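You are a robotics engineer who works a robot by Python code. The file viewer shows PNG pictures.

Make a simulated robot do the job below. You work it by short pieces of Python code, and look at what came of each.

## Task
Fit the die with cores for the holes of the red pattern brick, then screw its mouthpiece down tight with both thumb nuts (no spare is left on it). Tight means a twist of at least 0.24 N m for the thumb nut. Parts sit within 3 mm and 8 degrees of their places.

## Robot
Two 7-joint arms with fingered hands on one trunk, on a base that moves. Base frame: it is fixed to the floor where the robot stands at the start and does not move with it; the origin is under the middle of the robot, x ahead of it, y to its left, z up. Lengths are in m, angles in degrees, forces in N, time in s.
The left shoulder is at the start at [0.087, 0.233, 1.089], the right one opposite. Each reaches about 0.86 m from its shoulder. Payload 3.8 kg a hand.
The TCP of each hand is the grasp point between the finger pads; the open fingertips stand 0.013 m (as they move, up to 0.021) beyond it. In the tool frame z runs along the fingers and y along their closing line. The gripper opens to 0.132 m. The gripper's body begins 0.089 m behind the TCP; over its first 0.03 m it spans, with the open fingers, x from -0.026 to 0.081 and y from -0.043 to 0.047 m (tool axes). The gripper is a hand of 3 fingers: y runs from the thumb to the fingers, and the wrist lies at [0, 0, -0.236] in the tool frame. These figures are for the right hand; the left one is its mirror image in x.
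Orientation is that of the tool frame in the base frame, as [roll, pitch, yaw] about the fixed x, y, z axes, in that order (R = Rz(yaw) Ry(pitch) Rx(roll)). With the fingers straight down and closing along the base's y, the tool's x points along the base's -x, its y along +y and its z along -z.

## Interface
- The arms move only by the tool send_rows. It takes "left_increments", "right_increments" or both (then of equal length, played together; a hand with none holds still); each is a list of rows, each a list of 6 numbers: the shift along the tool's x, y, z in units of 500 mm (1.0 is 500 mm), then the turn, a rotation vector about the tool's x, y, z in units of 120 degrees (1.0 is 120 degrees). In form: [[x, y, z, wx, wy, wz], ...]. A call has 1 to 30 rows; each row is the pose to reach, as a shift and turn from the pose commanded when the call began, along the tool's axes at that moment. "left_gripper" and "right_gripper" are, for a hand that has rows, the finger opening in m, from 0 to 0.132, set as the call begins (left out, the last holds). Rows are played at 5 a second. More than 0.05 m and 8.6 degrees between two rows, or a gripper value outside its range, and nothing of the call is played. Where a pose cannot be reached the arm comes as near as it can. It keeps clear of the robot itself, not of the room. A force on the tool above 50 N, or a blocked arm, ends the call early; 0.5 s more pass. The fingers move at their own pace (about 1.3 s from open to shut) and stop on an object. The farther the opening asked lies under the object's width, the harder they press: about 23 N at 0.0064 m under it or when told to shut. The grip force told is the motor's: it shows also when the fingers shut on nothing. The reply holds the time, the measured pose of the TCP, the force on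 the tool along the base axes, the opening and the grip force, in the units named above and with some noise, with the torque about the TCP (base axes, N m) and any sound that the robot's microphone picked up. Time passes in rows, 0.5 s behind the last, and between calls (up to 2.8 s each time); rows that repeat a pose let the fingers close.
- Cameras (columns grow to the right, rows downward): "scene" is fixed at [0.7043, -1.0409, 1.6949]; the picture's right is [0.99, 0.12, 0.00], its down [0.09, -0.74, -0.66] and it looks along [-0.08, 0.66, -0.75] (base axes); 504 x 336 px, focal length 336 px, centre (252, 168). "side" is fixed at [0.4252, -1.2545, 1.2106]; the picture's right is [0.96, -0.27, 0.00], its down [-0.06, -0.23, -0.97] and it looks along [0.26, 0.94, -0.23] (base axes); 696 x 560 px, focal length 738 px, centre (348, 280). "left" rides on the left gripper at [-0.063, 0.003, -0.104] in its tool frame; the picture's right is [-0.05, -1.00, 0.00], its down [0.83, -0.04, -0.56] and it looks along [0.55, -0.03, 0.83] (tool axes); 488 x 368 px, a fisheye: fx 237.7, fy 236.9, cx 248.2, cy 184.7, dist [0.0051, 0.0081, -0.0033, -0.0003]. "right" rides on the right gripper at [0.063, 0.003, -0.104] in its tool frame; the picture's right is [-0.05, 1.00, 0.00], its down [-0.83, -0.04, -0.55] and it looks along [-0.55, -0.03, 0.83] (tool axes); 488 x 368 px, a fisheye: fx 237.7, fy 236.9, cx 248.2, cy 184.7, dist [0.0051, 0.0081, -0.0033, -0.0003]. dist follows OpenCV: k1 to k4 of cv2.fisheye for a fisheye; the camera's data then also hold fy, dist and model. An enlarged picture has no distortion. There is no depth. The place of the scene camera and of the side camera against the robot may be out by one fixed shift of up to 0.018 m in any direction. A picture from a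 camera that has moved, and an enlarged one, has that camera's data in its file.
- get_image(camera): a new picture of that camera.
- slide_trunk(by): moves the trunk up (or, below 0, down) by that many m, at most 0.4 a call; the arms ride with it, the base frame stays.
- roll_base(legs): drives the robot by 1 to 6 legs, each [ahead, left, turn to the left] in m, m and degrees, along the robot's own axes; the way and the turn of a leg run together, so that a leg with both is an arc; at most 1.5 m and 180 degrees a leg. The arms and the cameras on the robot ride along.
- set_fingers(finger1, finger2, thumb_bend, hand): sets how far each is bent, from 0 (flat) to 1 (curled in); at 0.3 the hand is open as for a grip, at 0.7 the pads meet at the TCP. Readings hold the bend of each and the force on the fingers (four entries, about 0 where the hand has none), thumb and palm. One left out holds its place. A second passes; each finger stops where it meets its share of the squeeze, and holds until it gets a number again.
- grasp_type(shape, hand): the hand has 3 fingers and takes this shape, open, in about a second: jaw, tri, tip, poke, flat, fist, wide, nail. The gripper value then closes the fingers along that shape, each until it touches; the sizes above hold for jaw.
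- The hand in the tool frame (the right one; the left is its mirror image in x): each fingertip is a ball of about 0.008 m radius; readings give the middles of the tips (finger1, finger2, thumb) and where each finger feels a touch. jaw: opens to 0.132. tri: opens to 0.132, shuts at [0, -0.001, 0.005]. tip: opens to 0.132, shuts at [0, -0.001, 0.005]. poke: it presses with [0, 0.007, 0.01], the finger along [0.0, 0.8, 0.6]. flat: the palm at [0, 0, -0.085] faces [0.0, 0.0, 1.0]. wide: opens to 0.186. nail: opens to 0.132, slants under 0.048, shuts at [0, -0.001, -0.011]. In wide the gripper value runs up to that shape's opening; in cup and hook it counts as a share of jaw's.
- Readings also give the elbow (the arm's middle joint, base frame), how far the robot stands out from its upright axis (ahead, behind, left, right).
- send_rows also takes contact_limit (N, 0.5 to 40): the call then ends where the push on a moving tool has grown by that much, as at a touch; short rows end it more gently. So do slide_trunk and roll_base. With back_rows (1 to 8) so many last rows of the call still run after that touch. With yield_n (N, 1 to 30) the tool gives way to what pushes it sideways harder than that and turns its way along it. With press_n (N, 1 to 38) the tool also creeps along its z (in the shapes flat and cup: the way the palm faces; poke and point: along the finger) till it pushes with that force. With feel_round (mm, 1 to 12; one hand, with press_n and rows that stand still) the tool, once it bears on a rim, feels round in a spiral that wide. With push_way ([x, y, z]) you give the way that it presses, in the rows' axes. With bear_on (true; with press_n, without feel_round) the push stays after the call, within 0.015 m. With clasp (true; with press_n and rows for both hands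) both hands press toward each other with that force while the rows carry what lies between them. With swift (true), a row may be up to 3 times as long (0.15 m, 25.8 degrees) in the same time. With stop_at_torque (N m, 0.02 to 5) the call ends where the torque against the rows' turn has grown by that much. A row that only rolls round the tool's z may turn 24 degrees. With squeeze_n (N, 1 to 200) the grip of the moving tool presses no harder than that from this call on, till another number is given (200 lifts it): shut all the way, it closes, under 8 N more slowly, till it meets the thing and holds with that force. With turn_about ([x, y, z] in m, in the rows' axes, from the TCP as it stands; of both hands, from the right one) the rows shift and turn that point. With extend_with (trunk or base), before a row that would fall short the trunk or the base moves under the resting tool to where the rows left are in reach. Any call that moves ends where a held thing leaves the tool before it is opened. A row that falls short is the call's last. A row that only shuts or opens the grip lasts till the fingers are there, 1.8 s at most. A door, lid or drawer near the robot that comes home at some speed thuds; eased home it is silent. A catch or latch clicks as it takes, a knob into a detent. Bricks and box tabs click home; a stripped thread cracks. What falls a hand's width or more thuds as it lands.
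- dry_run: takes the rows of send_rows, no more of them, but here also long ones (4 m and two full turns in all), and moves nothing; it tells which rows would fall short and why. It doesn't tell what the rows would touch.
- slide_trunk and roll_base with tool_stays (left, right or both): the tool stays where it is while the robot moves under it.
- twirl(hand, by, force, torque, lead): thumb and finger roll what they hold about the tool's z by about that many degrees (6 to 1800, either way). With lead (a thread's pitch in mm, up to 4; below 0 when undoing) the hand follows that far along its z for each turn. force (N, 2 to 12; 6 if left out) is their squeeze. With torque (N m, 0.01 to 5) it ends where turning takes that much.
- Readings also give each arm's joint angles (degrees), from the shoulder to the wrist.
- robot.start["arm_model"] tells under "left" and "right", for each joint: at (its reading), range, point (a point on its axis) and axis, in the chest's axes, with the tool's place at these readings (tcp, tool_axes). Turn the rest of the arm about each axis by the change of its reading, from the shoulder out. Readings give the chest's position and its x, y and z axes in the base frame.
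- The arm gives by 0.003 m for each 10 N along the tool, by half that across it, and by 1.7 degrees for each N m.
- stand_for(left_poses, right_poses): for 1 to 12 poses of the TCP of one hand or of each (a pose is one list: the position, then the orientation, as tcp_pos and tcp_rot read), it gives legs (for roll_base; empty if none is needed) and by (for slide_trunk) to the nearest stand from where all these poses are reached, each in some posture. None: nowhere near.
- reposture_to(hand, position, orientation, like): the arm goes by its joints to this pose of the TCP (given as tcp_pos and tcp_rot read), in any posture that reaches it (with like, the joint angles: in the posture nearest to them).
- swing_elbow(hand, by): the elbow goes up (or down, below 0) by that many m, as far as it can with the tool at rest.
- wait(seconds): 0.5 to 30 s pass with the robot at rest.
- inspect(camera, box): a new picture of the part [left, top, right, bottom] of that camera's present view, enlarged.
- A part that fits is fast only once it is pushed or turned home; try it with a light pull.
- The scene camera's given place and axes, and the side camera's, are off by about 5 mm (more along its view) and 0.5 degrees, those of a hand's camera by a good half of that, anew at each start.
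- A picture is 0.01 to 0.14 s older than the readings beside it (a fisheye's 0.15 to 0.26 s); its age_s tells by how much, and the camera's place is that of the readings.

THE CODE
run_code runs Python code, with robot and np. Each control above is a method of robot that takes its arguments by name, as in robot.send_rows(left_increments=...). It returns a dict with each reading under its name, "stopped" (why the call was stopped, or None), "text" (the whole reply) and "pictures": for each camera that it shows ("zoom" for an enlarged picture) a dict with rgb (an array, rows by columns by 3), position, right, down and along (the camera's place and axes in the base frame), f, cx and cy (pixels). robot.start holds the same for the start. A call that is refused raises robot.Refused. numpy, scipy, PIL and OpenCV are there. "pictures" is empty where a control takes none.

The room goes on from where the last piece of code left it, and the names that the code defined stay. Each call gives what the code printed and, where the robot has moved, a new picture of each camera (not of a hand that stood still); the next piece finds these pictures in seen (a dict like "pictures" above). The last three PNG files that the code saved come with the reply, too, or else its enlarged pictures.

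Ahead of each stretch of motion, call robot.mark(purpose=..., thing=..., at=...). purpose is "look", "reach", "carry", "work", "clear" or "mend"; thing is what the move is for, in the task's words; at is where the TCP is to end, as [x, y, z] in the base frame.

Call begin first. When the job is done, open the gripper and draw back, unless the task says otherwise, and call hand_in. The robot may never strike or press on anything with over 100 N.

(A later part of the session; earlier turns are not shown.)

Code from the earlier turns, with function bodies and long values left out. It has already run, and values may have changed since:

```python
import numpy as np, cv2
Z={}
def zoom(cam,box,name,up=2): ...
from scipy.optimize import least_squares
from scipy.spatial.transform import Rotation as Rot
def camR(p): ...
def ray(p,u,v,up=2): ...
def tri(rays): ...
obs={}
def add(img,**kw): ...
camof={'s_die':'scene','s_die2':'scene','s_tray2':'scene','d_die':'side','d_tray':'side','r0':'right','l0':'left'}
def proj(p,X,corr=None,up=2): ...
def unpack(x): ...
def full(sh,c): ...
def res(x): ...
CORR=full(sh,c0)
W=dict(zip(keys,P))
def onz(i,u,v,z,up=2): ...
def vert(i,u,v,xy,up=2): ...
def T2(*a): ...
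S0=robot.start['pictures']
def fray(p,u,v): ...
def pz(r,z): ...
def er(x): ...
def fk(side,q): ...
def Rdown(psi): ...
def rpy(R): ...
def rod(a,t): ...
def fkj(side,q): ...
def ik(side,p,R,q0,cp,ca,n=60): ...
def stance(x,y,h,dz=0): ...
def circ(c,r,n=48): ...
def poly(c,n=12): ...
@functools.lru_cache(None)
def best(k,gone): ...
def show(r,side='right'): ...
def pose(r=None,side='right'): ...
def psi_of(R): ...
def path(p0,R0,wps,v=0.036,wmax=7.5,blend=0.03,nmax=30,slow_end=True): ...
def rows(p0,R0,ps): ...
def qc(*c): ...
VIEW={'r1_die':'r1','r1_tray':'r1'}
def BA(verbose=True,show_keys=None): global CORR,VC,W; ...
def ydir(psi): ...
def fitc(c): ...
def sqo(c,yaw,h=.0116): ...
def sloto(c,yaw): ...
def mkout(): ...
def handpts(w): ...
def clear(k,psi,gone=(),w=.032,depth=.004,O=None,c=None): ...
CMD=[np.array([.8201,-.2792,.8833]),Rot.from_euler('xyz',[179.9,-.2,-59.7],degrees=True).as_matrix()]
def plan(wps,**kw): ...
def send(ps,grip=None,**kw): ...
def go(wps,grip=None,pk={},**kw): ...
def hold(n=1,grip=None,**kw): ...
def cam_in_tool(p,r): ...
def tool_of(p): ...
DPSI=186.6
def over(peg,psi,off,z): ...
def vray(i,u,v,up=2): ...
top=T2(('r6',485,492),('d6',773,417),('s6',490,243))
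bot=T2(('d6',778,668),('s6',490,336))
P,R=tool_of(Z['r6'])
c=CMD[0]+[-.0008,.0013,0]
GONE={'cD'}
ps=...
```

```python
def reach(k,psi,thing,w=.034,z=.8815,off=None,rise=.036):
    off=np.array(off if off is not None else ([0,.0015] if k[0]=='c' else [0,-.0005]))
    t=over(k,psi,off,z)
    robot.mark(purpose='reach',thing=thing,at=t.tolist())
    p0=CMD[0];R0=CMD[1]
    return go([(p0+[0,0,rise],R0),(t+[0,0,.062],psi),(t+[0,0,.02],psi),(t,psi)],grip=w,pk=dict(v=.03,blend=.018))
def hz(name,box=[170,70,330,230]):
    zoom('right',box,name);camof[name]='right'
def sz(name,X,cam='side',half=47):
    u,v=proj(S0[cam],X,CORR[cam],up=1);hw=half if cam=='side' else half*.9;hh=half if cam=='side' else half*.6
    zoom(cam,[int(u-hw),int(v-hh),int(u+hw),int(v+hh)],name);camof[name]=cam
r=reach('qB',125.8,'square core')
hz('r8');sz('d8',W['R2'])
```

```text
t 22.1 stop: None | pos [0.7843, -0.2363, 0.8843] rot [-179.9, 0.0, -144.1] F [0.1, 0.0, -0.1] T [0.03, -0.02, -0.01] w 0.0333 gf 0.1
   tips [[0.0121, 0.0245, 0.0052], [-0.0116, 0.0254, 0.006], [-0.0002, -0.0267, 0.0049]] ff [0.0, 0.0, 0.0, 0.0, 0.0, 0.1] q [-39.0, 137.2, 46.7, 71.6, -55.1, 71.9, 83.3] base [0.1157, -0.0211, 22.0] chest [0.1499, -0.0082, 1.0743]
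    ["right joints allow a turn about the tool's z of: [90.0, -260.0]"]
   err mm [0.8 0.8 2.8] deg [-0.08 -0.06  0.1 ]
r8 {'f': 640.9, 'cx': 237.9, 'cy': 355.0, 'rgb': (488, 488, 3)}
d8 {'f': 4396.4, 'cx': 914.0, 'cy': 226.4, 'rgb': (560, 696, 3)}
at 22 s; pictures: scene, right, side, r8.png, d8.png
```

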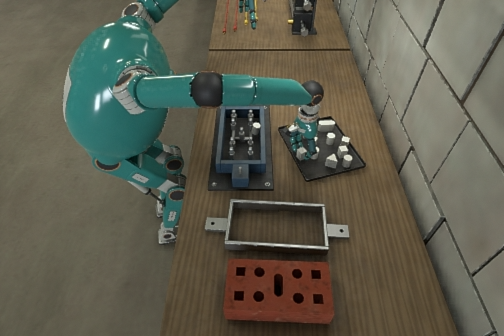

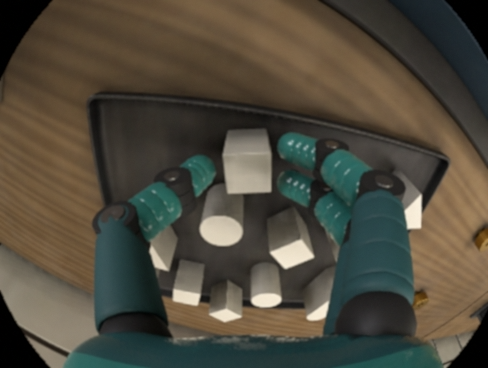

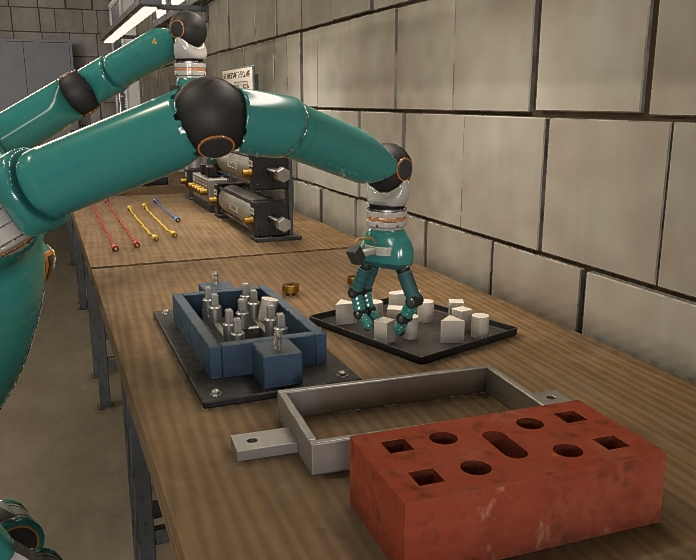

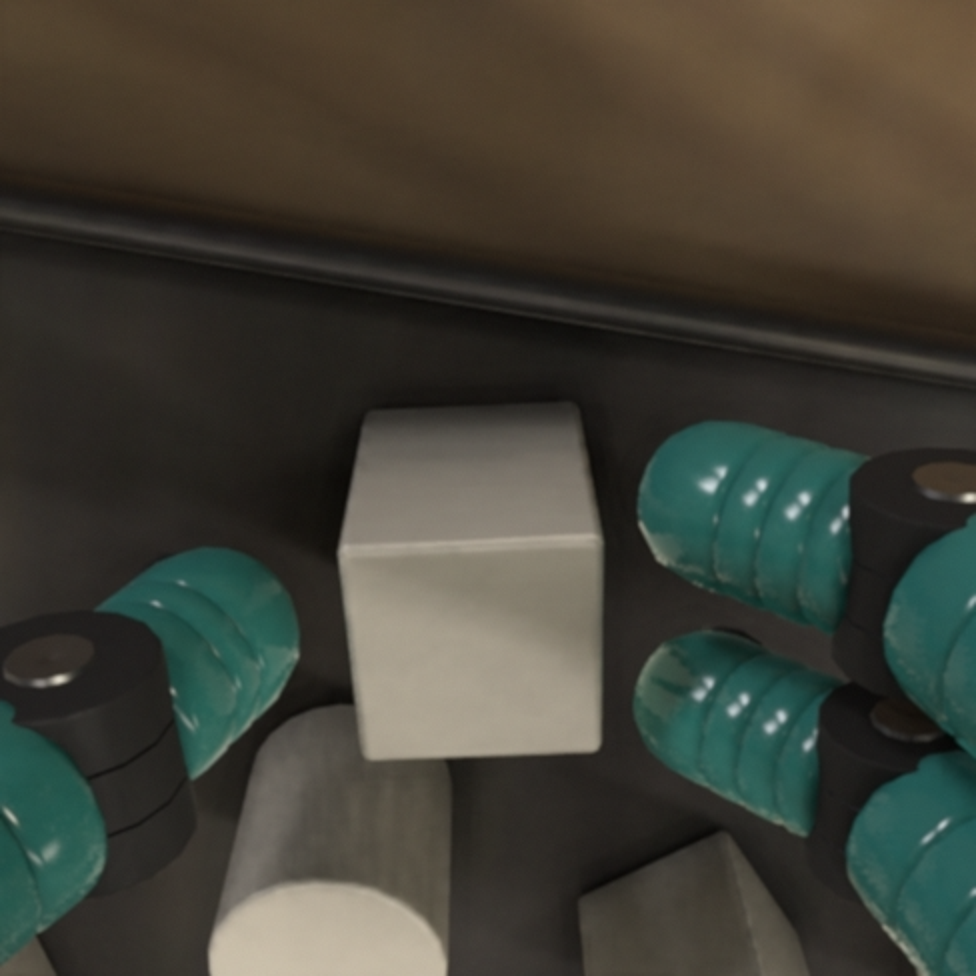

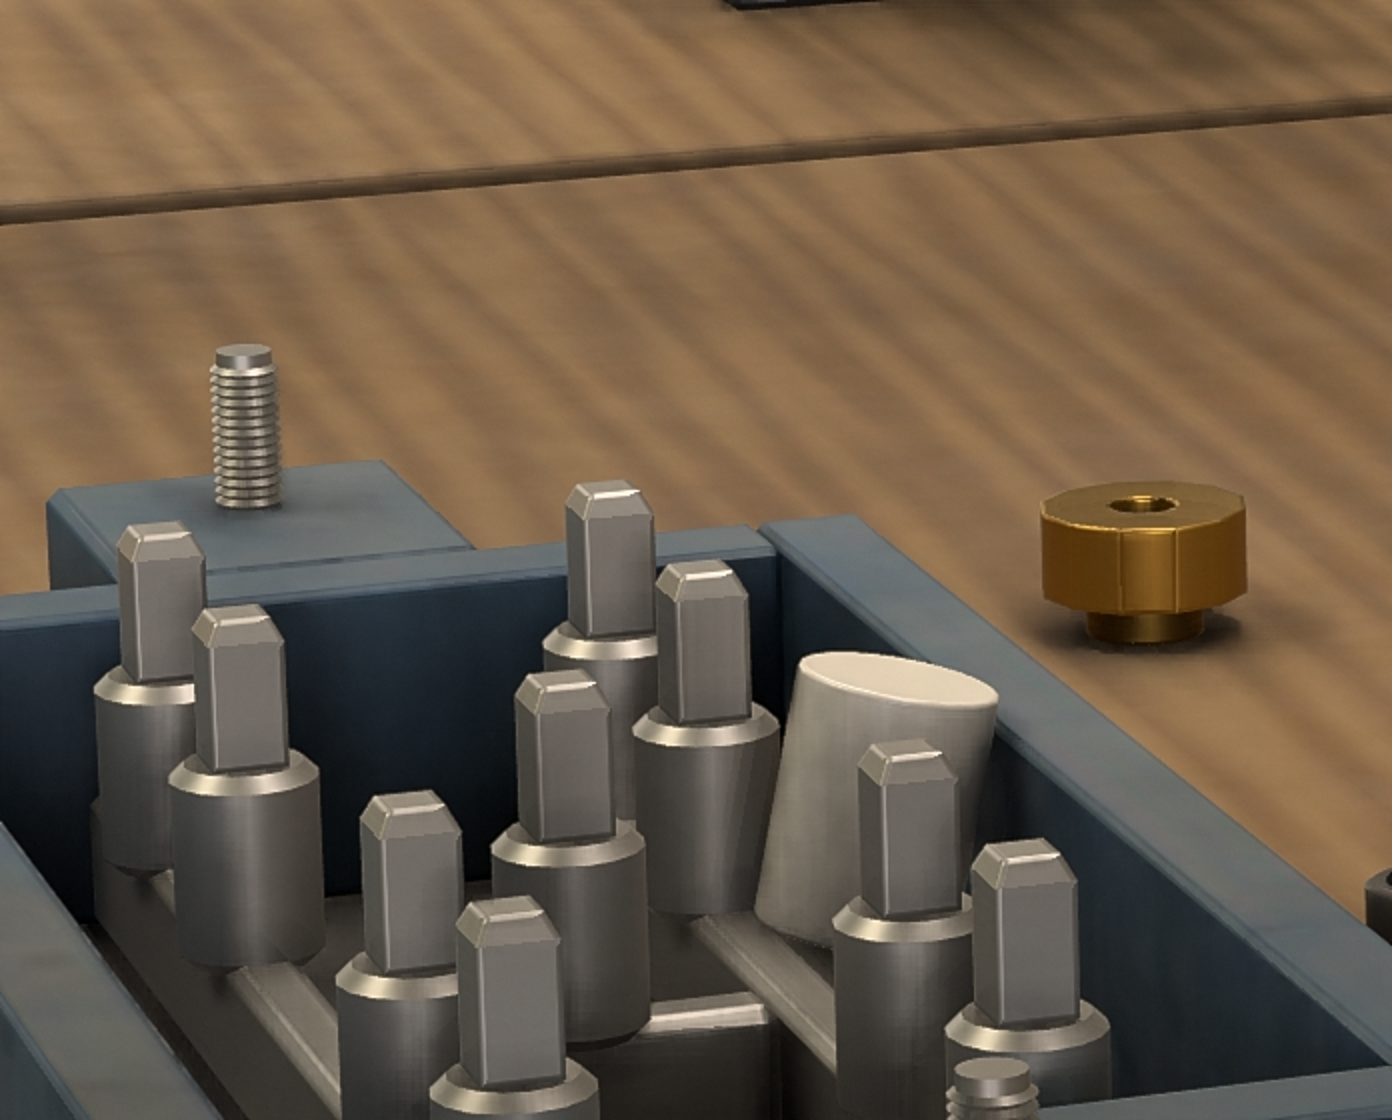

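```python
def sqfit(img,pts,z):
    c=np.array([onz(img,*q,z) for q in pts]);e=np.roll(c,-1,0)-c
    a=np.degrees(np.angle(np.exp(4j*np.arctan2(e[:,1],e[:,0])).mean()))/4
    return c.mean(0),a%90,np.linalg.norm(e,axis=1)
c,a,L=sqfit('r8',[(338,546),(603,537),(601,751),(363,760)],W['qB'][2]);P,R=tool_of(Z['r8'])
print(c,a,L,P,psi_of(R),R.T@(c-P))
sz('s8',W['R2']+[.02,-.02,-.02],'scene')
zoom('side',[240,280,296,336],'d8b');camof['d8b']='side'
```

```text
[ 0.7806 -0.2384  0.8846] 35.554619780554994 [0.0231 0.0229 0.0231 0.0231] [ 0.7837 -0.2361  0.8834] 125.91634657239453 [ 0.0039 -0.     -0.0013]
s8 {'f': 2014.3, 'cx': 234.0, 'cy': 414.0, 'rgb': (336, 504, 3)}
d8b {'f': 7379.7, 'cx': 1148.0, 'cy': 0.0, 'rgb': (560, 696, 3)}
at 22 s; pictures: s8.png, d8b.png
```

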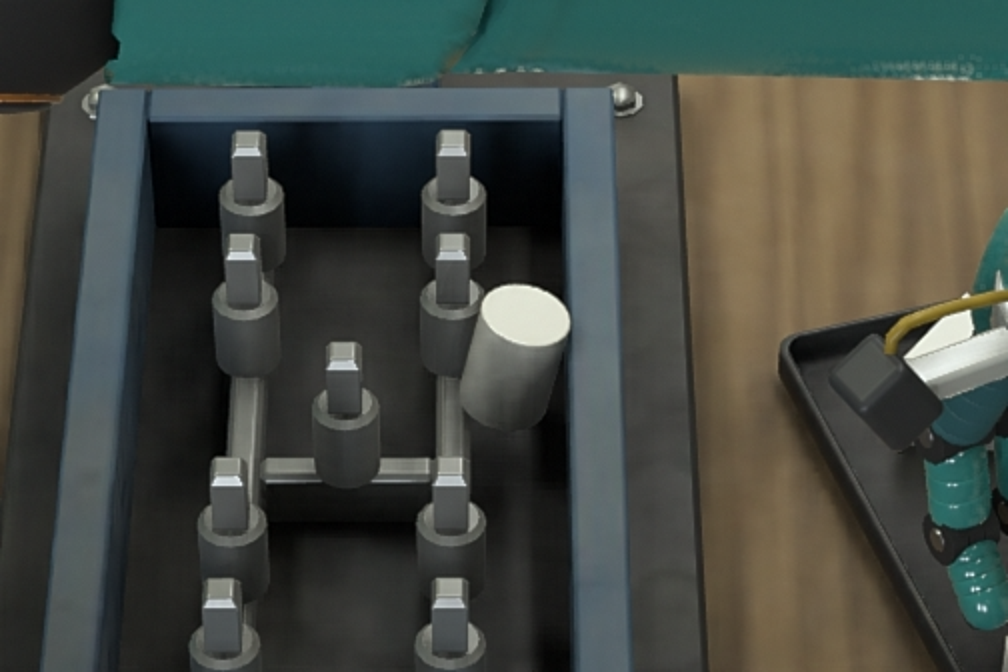

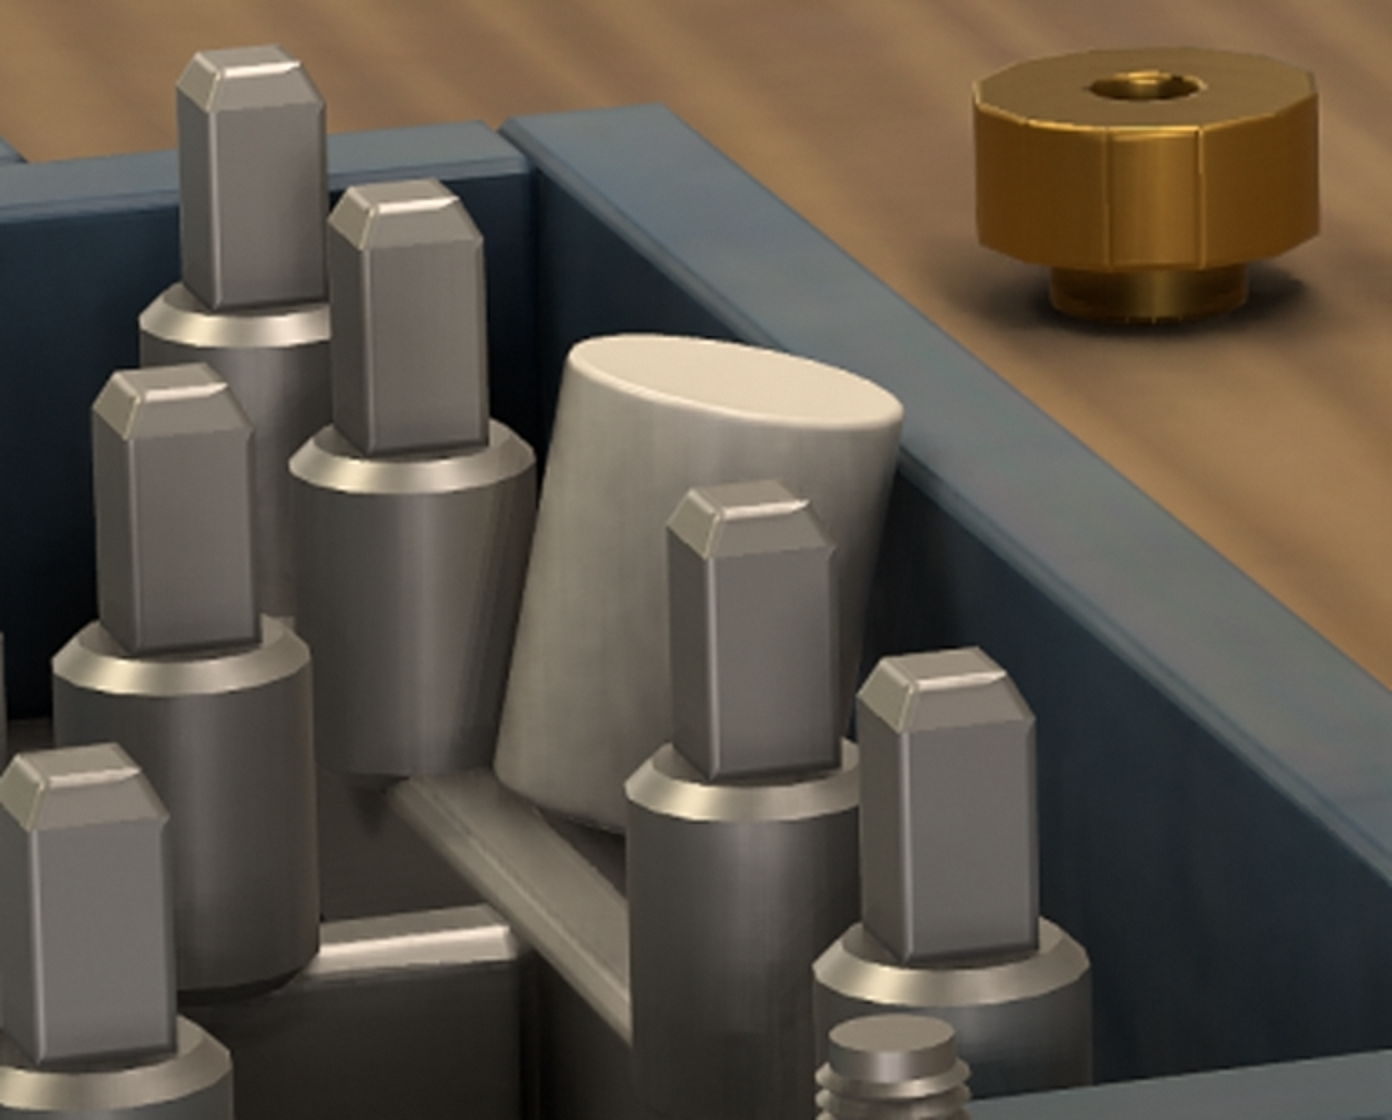

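```python
zoom('right',[140,110,350,320],'r8b');camof['r8b']='right';VIEW.update(r8='r8',r8b='r8')
sz('d8c',W['qB']+[0,0,.01]);sz('s8c',W['qB'],'scene')
```

```text
r8b {'f': 455.6, 'cx': 252.4, 'cy': 165.2, 'rgb': (488, 488, 3)}
d8c {'f': 4396.4, 'cx': 133.5, 'cy': 83.4, 'rgb': (560, 696, 3)}
s8c {'f': 1990.6, 'cx': -41.5, 'cy': 274.7, 'rgb': (336, 504, 3)}
at 22 s; pictures: r8b.png, d8c.png, s8c.png
```

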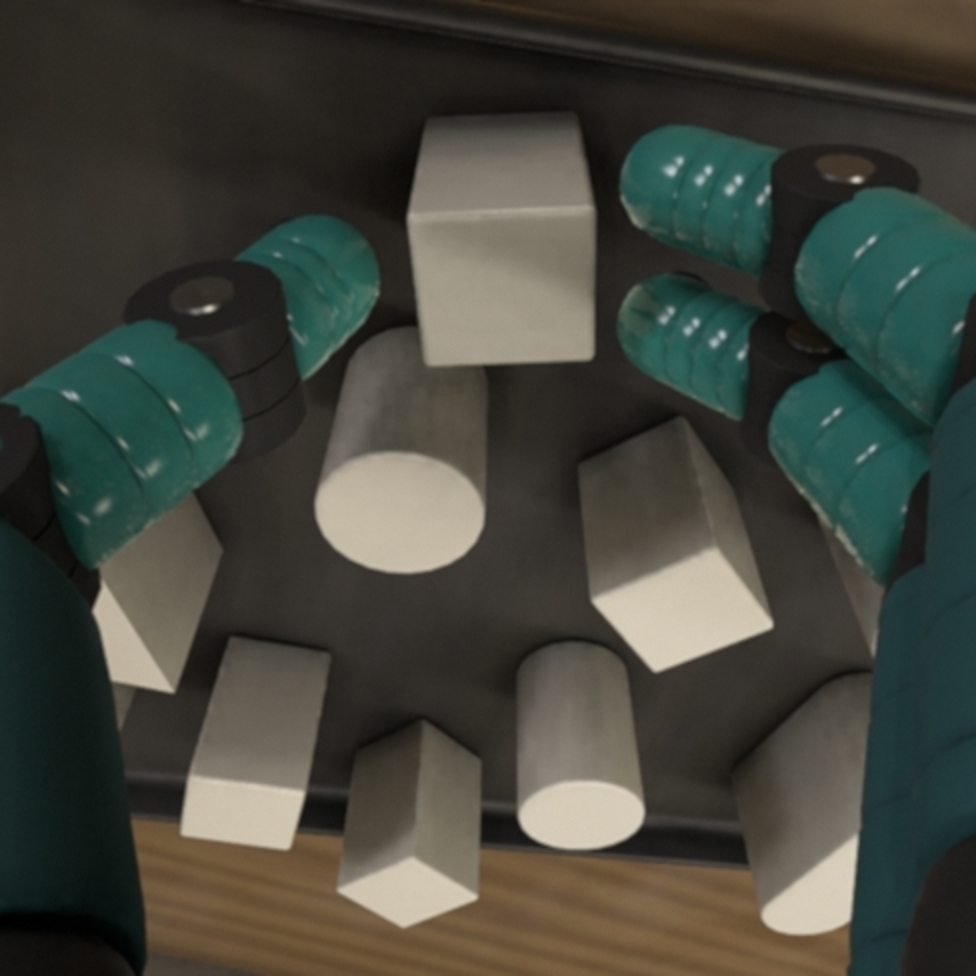

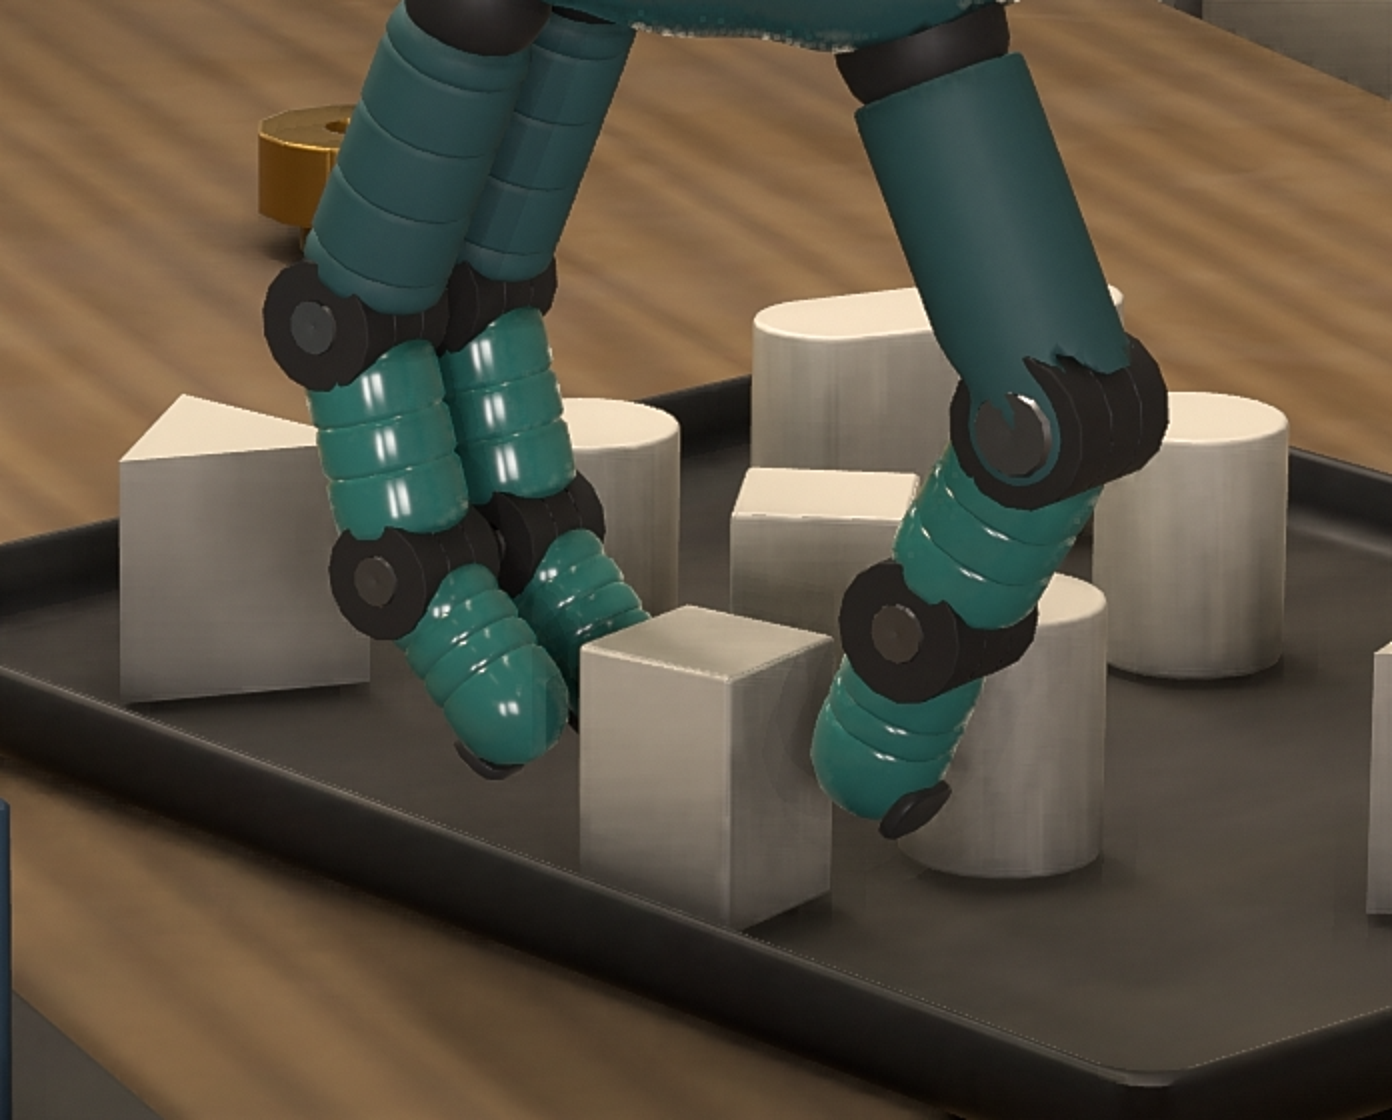

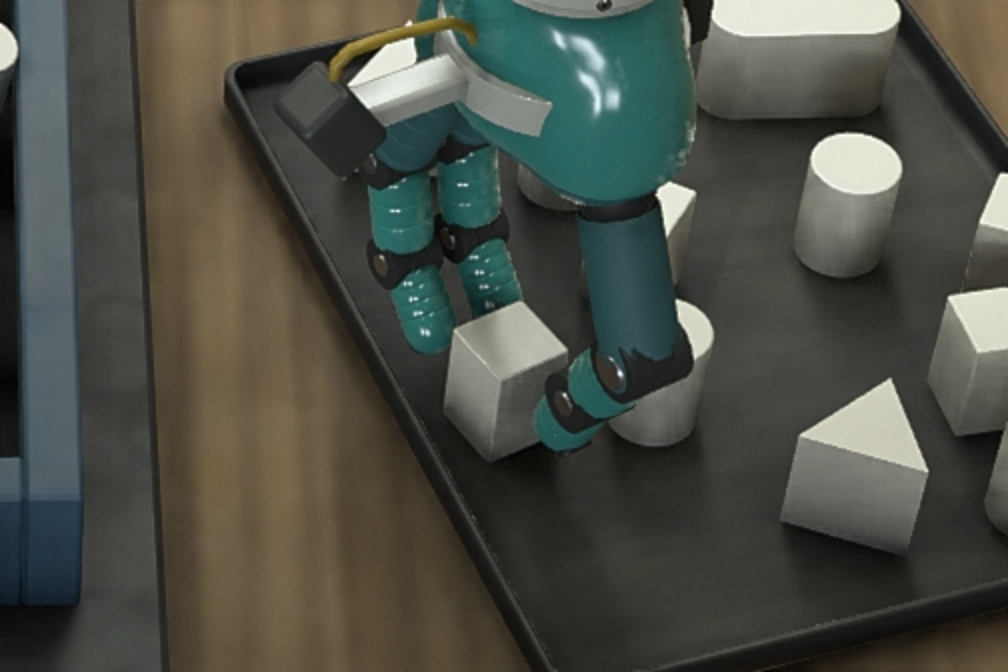

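```python
add('r8b',qB=qc((408,215),(596,208),(594,358),(426,366)),cC=(402,515),qA=qc((715,547),(774,626),(658,672),(592,600)),cB=(581,815),qC=qc((411,858),(478,898),(405,927),(339,890)),qD=qc((190,778),(305,792),(291,850),(181,835)),TD8=(202,295),FD8=(844,168))
add('d8c',TD8=(896,633),FD8=(375,580),qB=qc((581,650),(688,605),(833,637),(730,681)));add('s8c',TD8=(563,404),FD8=(380,265))
print([(k,np.round(proj(Z['r8b'],W[k],CORR['right'])-o['r8b'],1).tolist()) for k,o in obs.items() if 'r8b' in o and k in W])
BA(show_keys=['R2','C','qA','qB','cC','cB','qC','qD','TD8','FD8','TD','FD'])
for im,ks in(('r8b',('TD8','FD8','qB')),('r2',('TD','FD'))):
    P,R=tool_of(Z[im]);print([(k,R.T@(W[k]-P)) for k in ks])
```

```text
[('cB', [-4.0, 16.6]), ('cC', [-10.3, 18.4]), ('qA', [-6.1, 18.2]), ('qB', [-9.3, 20.5]), ('qC', [-6.3, 14.4]), ('qD', [-6.4, 16.7])]
cost 88.47280085524721 405 shift [ 0.0083 -0.0068 -0.0004] stances [[ 1.7928  2.2554 -0.0852]
 [-0.0002 -0.0002  0.    ]]
scene [ 0.7159 -0.3397  1.2918] [ 0.1682 -0.1368  0.4975]
side [ 0.5541  0.211  -3.6249] [-0.1616  0.1365  0.0284]
right [-0.394  -1.4233 -0.1445] [0.0893 0.268  0.0358]
left [ 1.8097  0.6952 -0.9937] [-0.0806 -0.1178 -0.0484]
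{'l0': [0.09, 0.04, -0.02, -0.01, -0.02, -0.01], 'r0': [0.18, 0.17, -0.12, 0.06, 0.01, 0.02], 'r1': [0.2, -0.35, -0.33, 0.06, 0.03, -0.02], 'r2': [0.15, 0.03, 1.16, -0.01, 0.09, -0.02], 'r6': [-0.34, -0.65, 0.06, 0.05, -0.06, 0.0], 'r8': [-0.24, 0.75, -0.32, -0.28, -0.02, 0.03]}
R2 [ 0.5973 -0.1377  0.9206] [0.5 0.5 1.7] maxres 1.0
C [ 0.5718 -0.1891  0.9206] [0.5 0.5 1.7] maxres 0.6
cB [ 0.8833 -0.1525  0.8842] [0.7 0.6 1.8] maxres 0.7
cC [ 0.8266 -0.2282  0.8842] [0.6 0.5 1.8] maxres 1.1
qA [ 0.8208 -0.1756  0.8842] [0.6 0.5 1.8] maxres 1.3
qB [ 0.7832 -0.2368  0.884 ] [0.5 0.5 1.8] maxres 3.1
qC [ 0.933  -0.1666  0.8842] [0.7 0.6 1.8] maxres 0.8
qD [ 0.9222 -0.2131  0.8842] [0.7 0.6 1.8] maxres 1.4
TD [ 0.8515 -0.2669  0.9344] [0.6 0.6 1.8] maxres 1.0
FD [ 0.7878 -0.316   0.9303] [0.6 0.9 1.8] maxres 0.9
TD8 [ 0.7973 -0.2705  0.8941] [0.6 0.5 1.8] maxres 4.1
FD8 [ 0.7452 -0.2151  0.8892] [0.5 0.5 1.8] maxres 1.3
[('TD8', array([ 0.0091, -0.0358, -0.0108])), ('FD8', array([ 0.0188,  0.0396, -0.0059])), ('qB', array([ 0.0008, -0.0003, -0.0006]))]
[('TD', array([ 0.0091, -0.0372, -0.0098])), ('FD', array([ 0.0202,  0.0425, -0.0058]))]
at 22 s; pictures: none, as the robot has not moved
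```

```python
robot.mark(purpose='reach',thing='square core',at=CMD[0].tolist())
r=hold(2,grip=.0195)
zoom('right',[140,110,350,320],'r9');camof['r9']='right'
```

```text
t 23.0 stop: None | pos [0.7843, -0.2365, 0.8845] rot [180.0, 0.1, -144.0] F [0.1, -0.5, 0.2] T [0.0, -0.01, -0.01] w 0.0231 gf 13.8
   tips [[0.0125, 0.0186, 0.0035], [-0.0119, 0.0169, 0.0053], [0.0003, -0.0184, 0.0038]] ff [5.0, 5.7, 0.0, 0.1, 10.7, 0.0] q [-39.0, 137.2, 46.7, 71.6, -55.2, 71.9, 83.3] base [0.1157, -0.0211, 22.0] chest [0.1499, -0.0082, 1.0743]
    ["right joints allow a turn about the tool's z of: [90.0, -260.0]"]
   err mm [0.8 0.6 3. ] deg [ 0.06 -0.08  0.2 ]
r9 {'f': 455.6, 'cx': 252.4, 'cy': 165.2, 'rgb': (488, 488, 3)}
at 23 s; pictures: scene, right, side, r9.png
```

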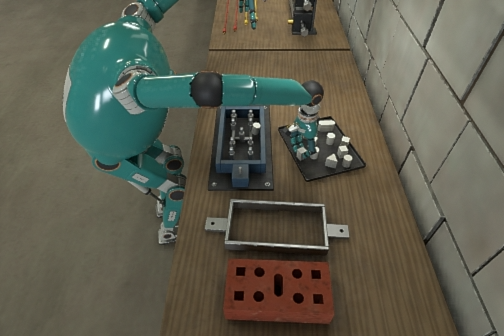

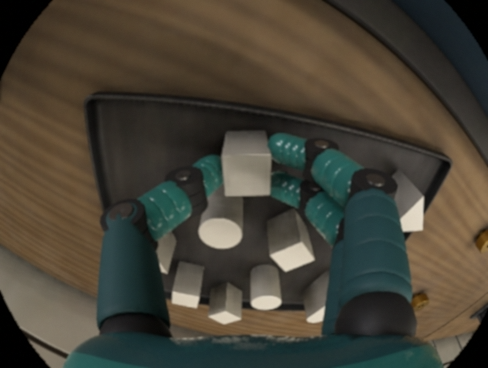

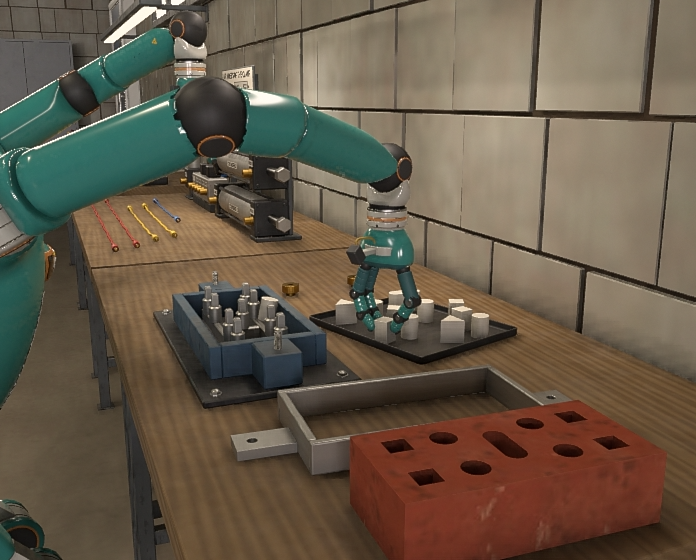

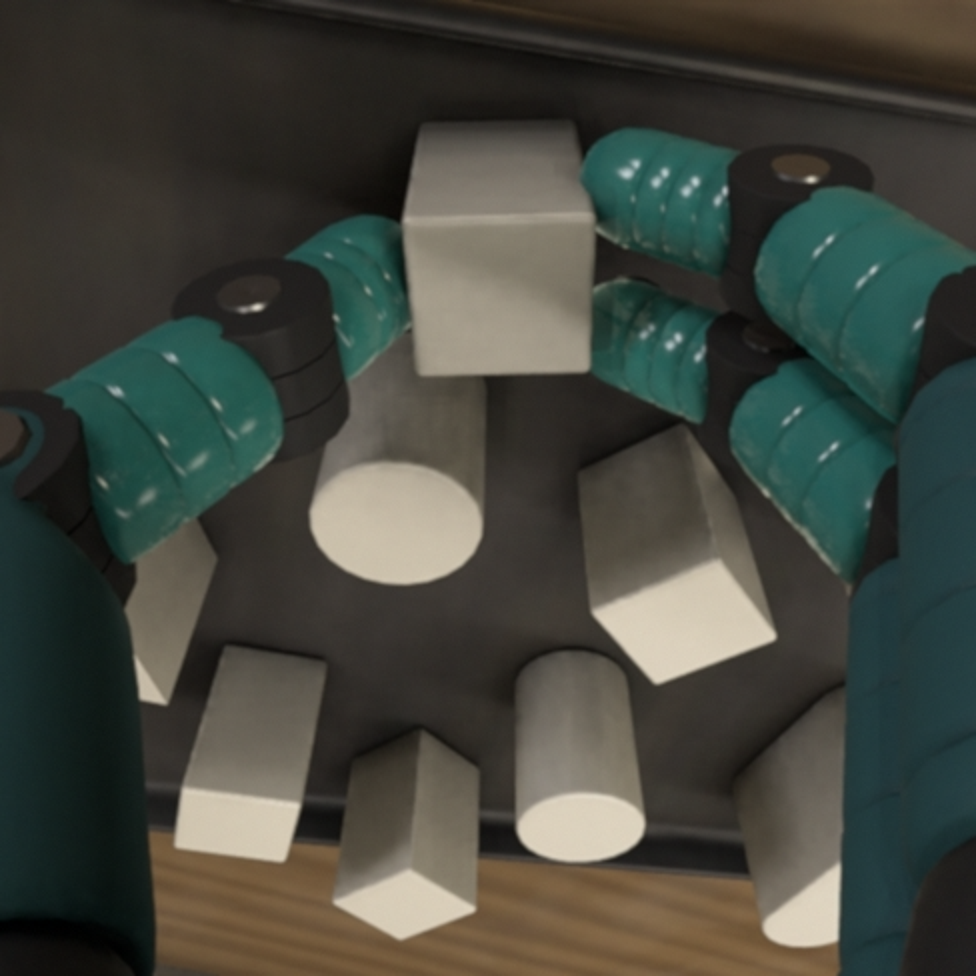

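```python
for k in list(obs):obs[k].pop('r8b',None)
add('r9',cC=(398,526),qA=qc((717,558),(777,637),(658,684),(591,611)),cB=(580,828),qC=qc((408,869),(475,909),(402,939),(334,902)),qD=qc((184,789),(300,802),(286,861),(175,847)))
BA(show_keys=['R2','L4','qA','qB','cC','cB','qC','qD'])
P,R=tool_of(Z['r9']);c,a,L=sqfit('r9',[(402,220),(595,216),(590,372),(418,376)],W['qB'][2]);off=R.T@(c-P);print(c,a,L,psi_of(R),off)
CMD[0]=CMD[0]+[.0005,.0005,.0018]
GONE.add('qB')
def carry(peg,psi,off,thing,ztop,lift=.092,via=None):
    # ztop: core top in the tool frame; stop with the core's foot 7 mm over the peg
    z=W[peg][2]+.007+.035+ztop
    tg=over(peg,psi,off[:2],z);p0,R0=CMD[0],CMD[1]
    d=tg-p0;d[2]=0;d/=np.linalg.norm(d);zz=z+.022
    wps=[(p0+[0,0,.05],R0),(np.r_[(p0+d*.05)[:2],zz],Rot.from_euler('z',(psi-psi_of(R0)+180)%360-180,degrees=True).__pow__(.15).as_matrix()@R0),(np.r_[(tg-d*.01)[:2],zz],psi),(tg,psi)]
    rw,ps=plan(wps,v=.03,blend=.018);ps=ps+[ps[-1]]
    dr=robot.dry_run(right_increments=rows(CMD[0],CMD[1],ps))['text']
    if not dr.startswith('every row'):print(dr);return
    robot.mark(purpose='carry',thing=thing,at=(tg-[0,0,.027]).tolist())
    return send(ps)
r=carry('L4',DPSI+(psi_of(R)-a+45)%90-45,off,'square core',off[2])
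if r:hz('r10',[130,60,370,300]);sz('d10',W['L4']+[0,0,.015]);sz('s10',W['L4']+[0,0,.015],'scene')
```

```text
cost 68.91230875592812 399 shift [ 0.0074 -0.0055 -0.001 ] stances [[ 2.0225  2.3949 -0.1091]
 [-0.0002 -0.0002  0.    ]]
scene [ 0.3923 -0.1705  1.5822] [ 0.172  -0.0814  0.4858]
side [ 0.7237  0.0316 -2.8512] [-0.126   0.1806 -0.0008]
right [-0.0975 -1.2457  0.0742] [0.1214 0.23   0.0082]
left [ 2.2626  0.7813 -0.8442] [-0.0427 -0.1171 -0.0272]
{'l0': [0.11, 0.04, -0.02, -0.01, -0.02, -0.0], 'r0': [0.2, 0.22, -0.17, 0.01, 0.03, 0.04], 'r1': [0.19, -0.29, -0.39, 0.03, 0.02, -0.0], 'r2': [0.21, 0.26, 0.76, -0.04, 0.08, -0.02], 'r6': [-0.5, -0.68, -0.17, 0.03, -0.09, 0.01], 'r9': [-0.17, 0.28, 0.13, -0.0, -0.0, -0.02]}
L4 [ 0.552  -0.2873  0.921 ] [0.5 0.6 1.7] maxres 1.7
R2 [ 0.5974 -0.1378  0.9211] [0.5 0.6 1.7] maxres 1.1
cB [ 0.883  -0.1526  0.8851] [0.7 0.6 1.8] maxres 0.5
cC [ 0.8264 -0.2284  0.885 ] [0.6 0.5 1.8] maxres 1.0
qA [ 0.8204 -0.1757  0.885 ] [0.6 0.5 1.8] maxres 1.2
qB [ 0.7831 -0.237   0.8848] [0.5 0.5 1.8] maxres 2.0
qC [ 0.9325 -0.1669  0.8851] [0.7 0.6 1.8] maxres 0.8
qD [ 0.9217 -0.2134  0.8851] [0.7 0.6 1.8] maxres 1.6
[ 0.7831 -0.2373  0.8848] 34.6283631803882 [0.0238 0.0239 0.0237 0.024 ] 125.96341737954108 [ 0.001  -0.0005 -0.0012]
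t 26.2 stop: None | pos [0.5515, -0.2866, 0.9619] rot [-179.9, 0.0, -82.1] F [0.0, 0.3, -0.1] T [-0.01, 0.0, 0.0] w 0.0231 gf 12.7
   tips [[0.0125, 0.0186, 0.0035], [-0.0119, 0.0169, 0.0053], [0.0003, -0.0184, 0.0038]] ff [5.0, 5.8, 0.0, 0.0, 10.8, 0.0] q [-8.5, 92.0, 60.0, 127.3, -71.8, 108.0, 53.7] base [0.1157, -0.0211, 22.0] chest [0.1497, -0.0094, 1.0756]
    ["right joints allow a turn about the tool's z of: [120.0, -220.0]"]
   err mm [ 0.1 -0.3  0.1] deg [ 0.01 -0.1  -0.04]
r10 {'f': 396.8, 'cx': 239.4, 'cy': 255.4, 'rgb': (488, 488, 3)}
d10 {'f': 4396.4, 'cx': 1015.2, 'cy': 119.1, 'rgb': (560, 696, 3)}
s10 {'f': 1990.6, 'cx': 379.5, 'cy': 310.3, 'rgb': (336, 504, 3)}
at 26 s; pictures: scene, right, side, r10.png, d10.png, s10.png
```

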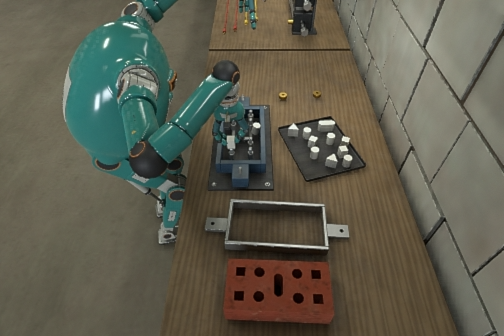

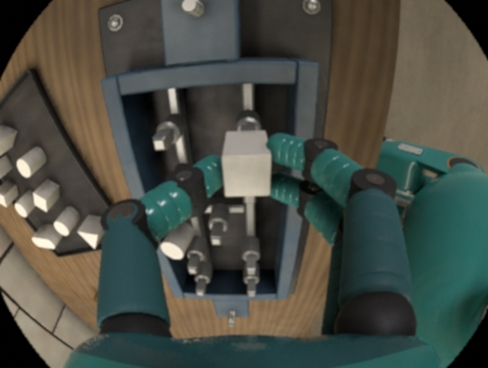

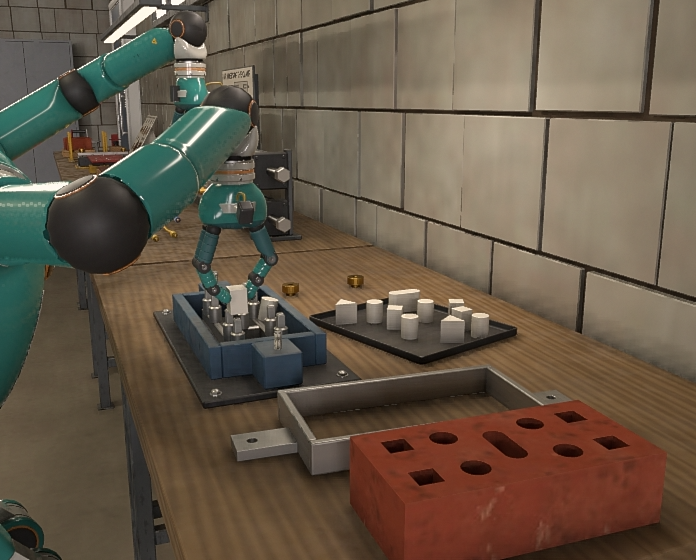

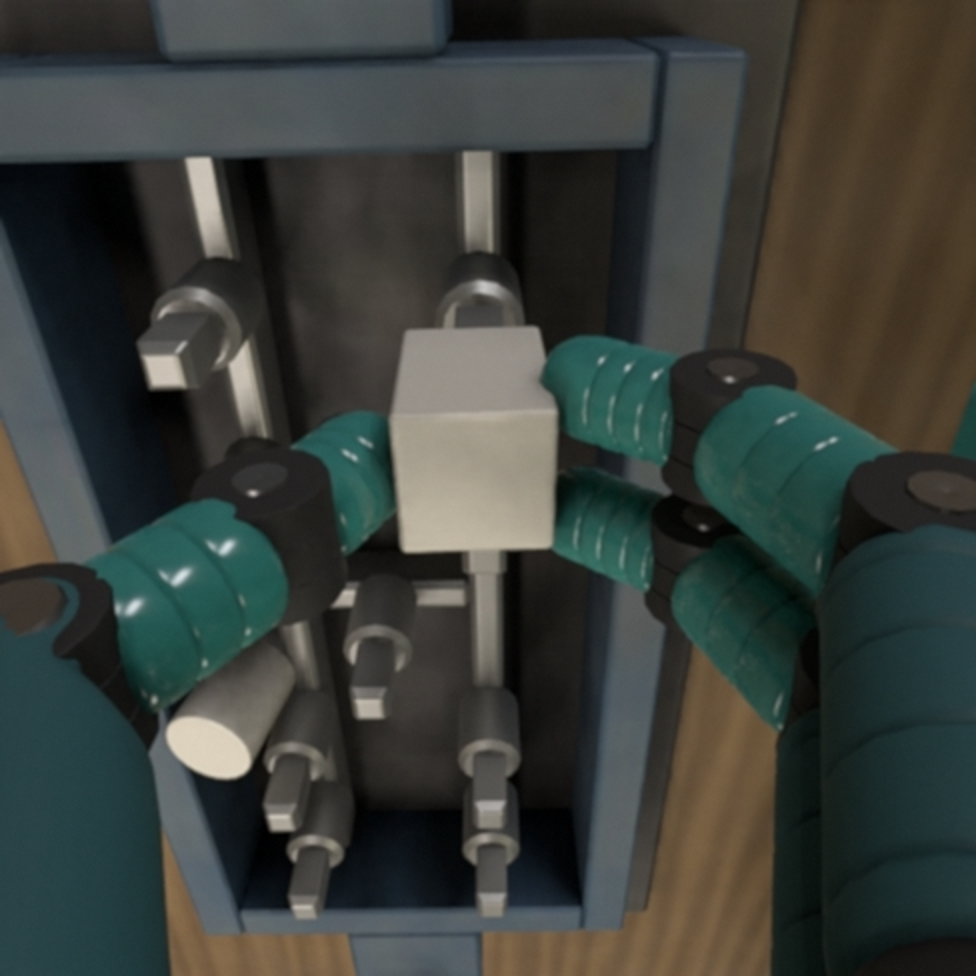

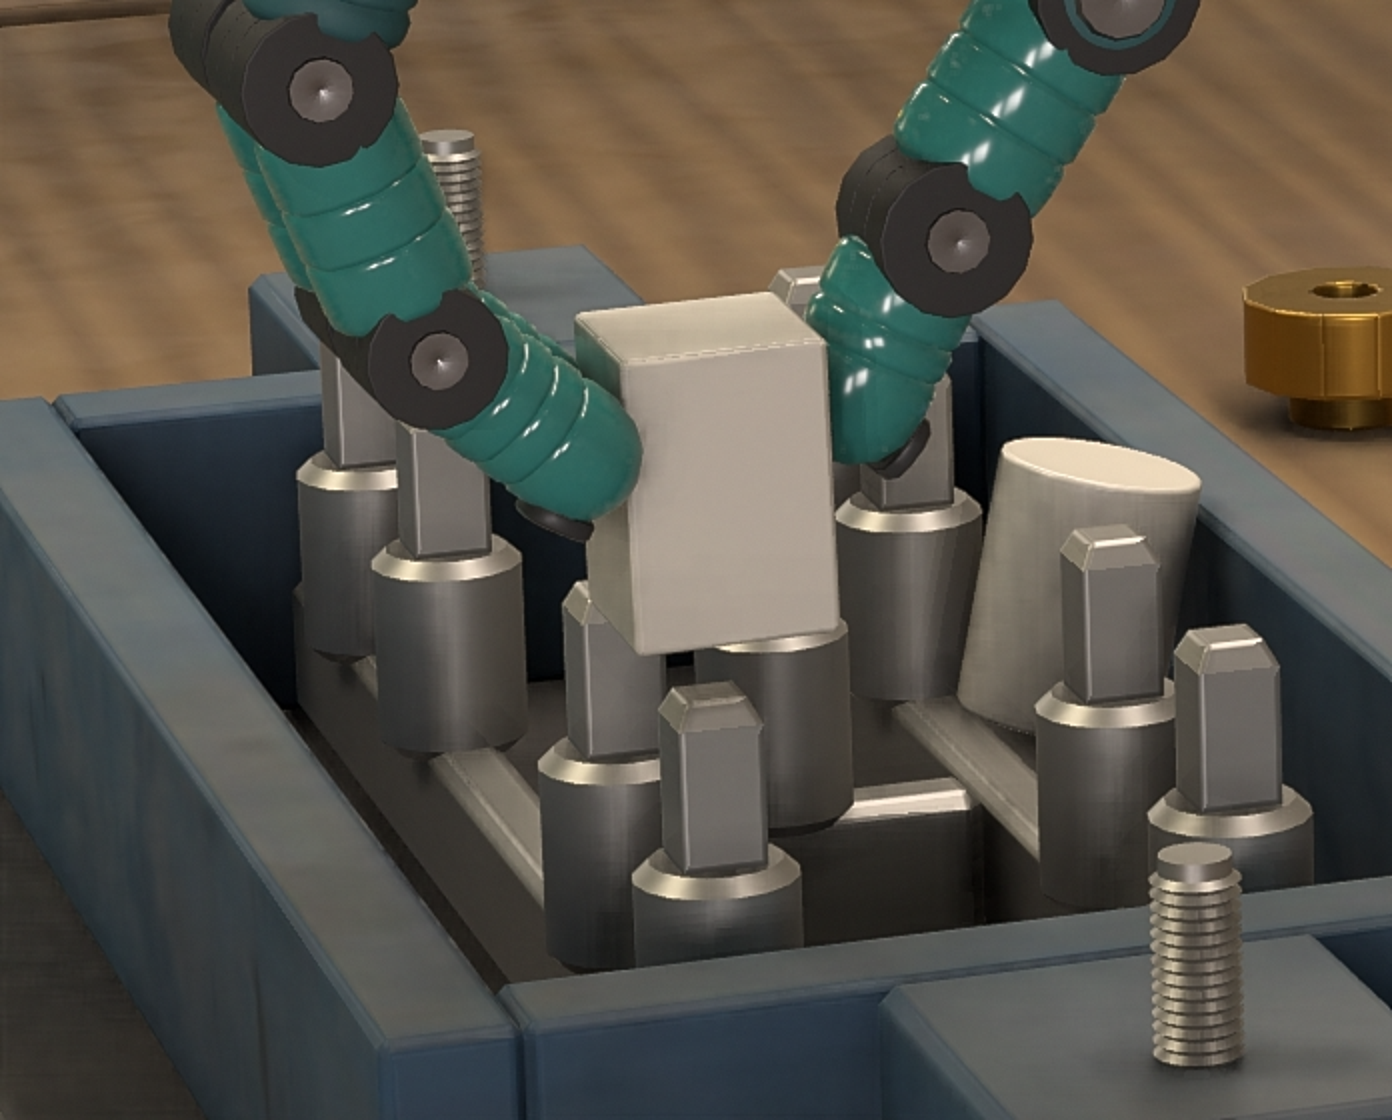

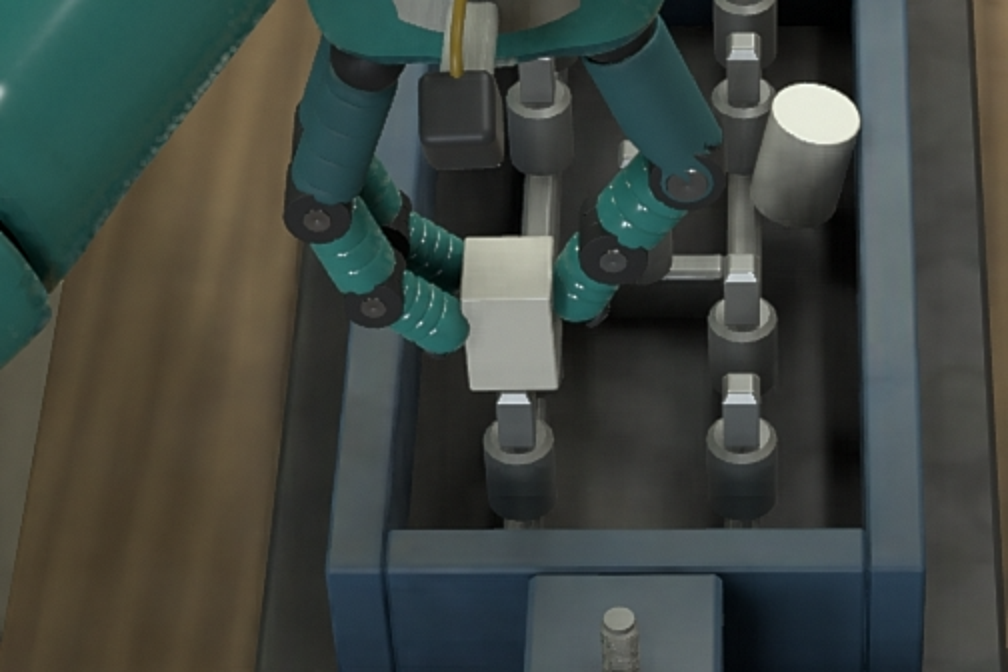

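```python
add('r10',R4=(166,373),C=(369,706),R2=(281,823),R1=(304,909),L2=(490,819),L1=(492,908),F=(210,748))
add('d10',F=(1102,465));add('s10',F=(815,113),SN=(618,619));add('d8b',F=(737,383));add('s8',F=(526,314))
BA(show_keys=['R2','L4','F','SN'])
def pr(i,X):return proj(Z[i],X,VC.get(i,CORR[camof[i]]))
def rigid(ob,x0):
    def f(x):
        R=Rot.from_rotvec(x[3:]).as_matrix();return np.concatenate([pr(i,x[:3]+R@np.array(m))-uv for i,m,uv in ob])
    s=least_squares(f,x0,x_scale=1e-3,loss='soft_l1',f_scale=2);return s.x,np.abs(s.fun).max()
h=.0119;H=.035
def cubeobs(ri,rp,di,dp,si,sp):
    ob=[]
    for im,pts,ms in((ri,rp,[(h,-h,H),(-h,-h,H),(-h,h,H),(h,h,H),(h,-h,0),(-h,-h,0)]),(di,dp,[(-h,-h,H),(h,-h,H),(h,h,H),(-h,h,H),(-h,-h,0),(h,-h,0)]),(si,sp,[(-h,-h,H),(h,-h,H),(h,h,H),(-h,h,H),(-h,-h,0),(h,-h,0)])):
        ob+=[(im,m,q) for m,q in zip(ms,pts) if q]
    return ob
x,e=rigid(cubeobs('r10',[(391,415),(557,408),(553,548),(402,553),(405,329),(540,327)],'d10',[(624,366),(826,341),(772,293),(575,315),(637,655),(840,629)],'s10',[(461,298),(552,298),(553,237),(464,237),(470,389),(559,389)]),np.r_[W['L4'],0,0,.115])
print(x[:3]-W['L4'],np.degrees(x[3:]),e)
```

```text
cost 78.47642116718522 429 shift [ 0.0071 -0.0064 -0.0016] stances [[ 1.7632  2.1202 -0.1185]
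 [-0.0002 -0.0002  0.    ]]
scene [ 0.2042 -0.2937  1.4275] [ 0.1938 -0.0446  0.4238]
side [ 0.9275  0.2276 -2.925 ] [-0.0904  0.1751 -0.0496]
right [-0.3712 -1.2871 -0.3114] [ 0.0989  0.2522 -0.0371]
left [ 1.8217  0.6148 -0.8978] [-0.0263 -0.1141 -0.0329]
{'l0': [0.09, 0.04, -0.02, -0.0, -0.02, -0.01], 'r0': [0.18, 0.18, -0.13, 0.02, 0.03, 0.04], 'r1': [0.18, -0.38, -0.34, 0.04, 0.02, 0.01], 'r10': [-0.09, 0.52, -0.51, -0.13, -0.01, -0.04], 'r2': [0.27, 0.07, 1.02, -0.02, 0.08, -0.01], 'r6': [-0.42, -0.9, -0.04, 0.05, -0.08, 0.01], 'r9': [-0.17, 0.19, 0.29, 0.02, 0.0, -0.02]}
L4 [ 0.552  -0.2876  0.9206] [0.5 0.5 1.7] maxres 1.6
R2 [ 0.5974 -0.1379  0.9208] [0.5 0.5 1.7] maxres 1.4
SN [ 0.5927 -0.3725  0.9236] [0.5 0.6 1.7] maxres 0.9
F [ 0.621  -0.1525  0.9072] [0.5 0.7 1.7] maxres 1.9
[0.0007 0.0013 0.0079] [ 0.903  -0.7297  6.8128] 6.639142872966204
at 26 s; pictures: none, as the robot has not moved
```

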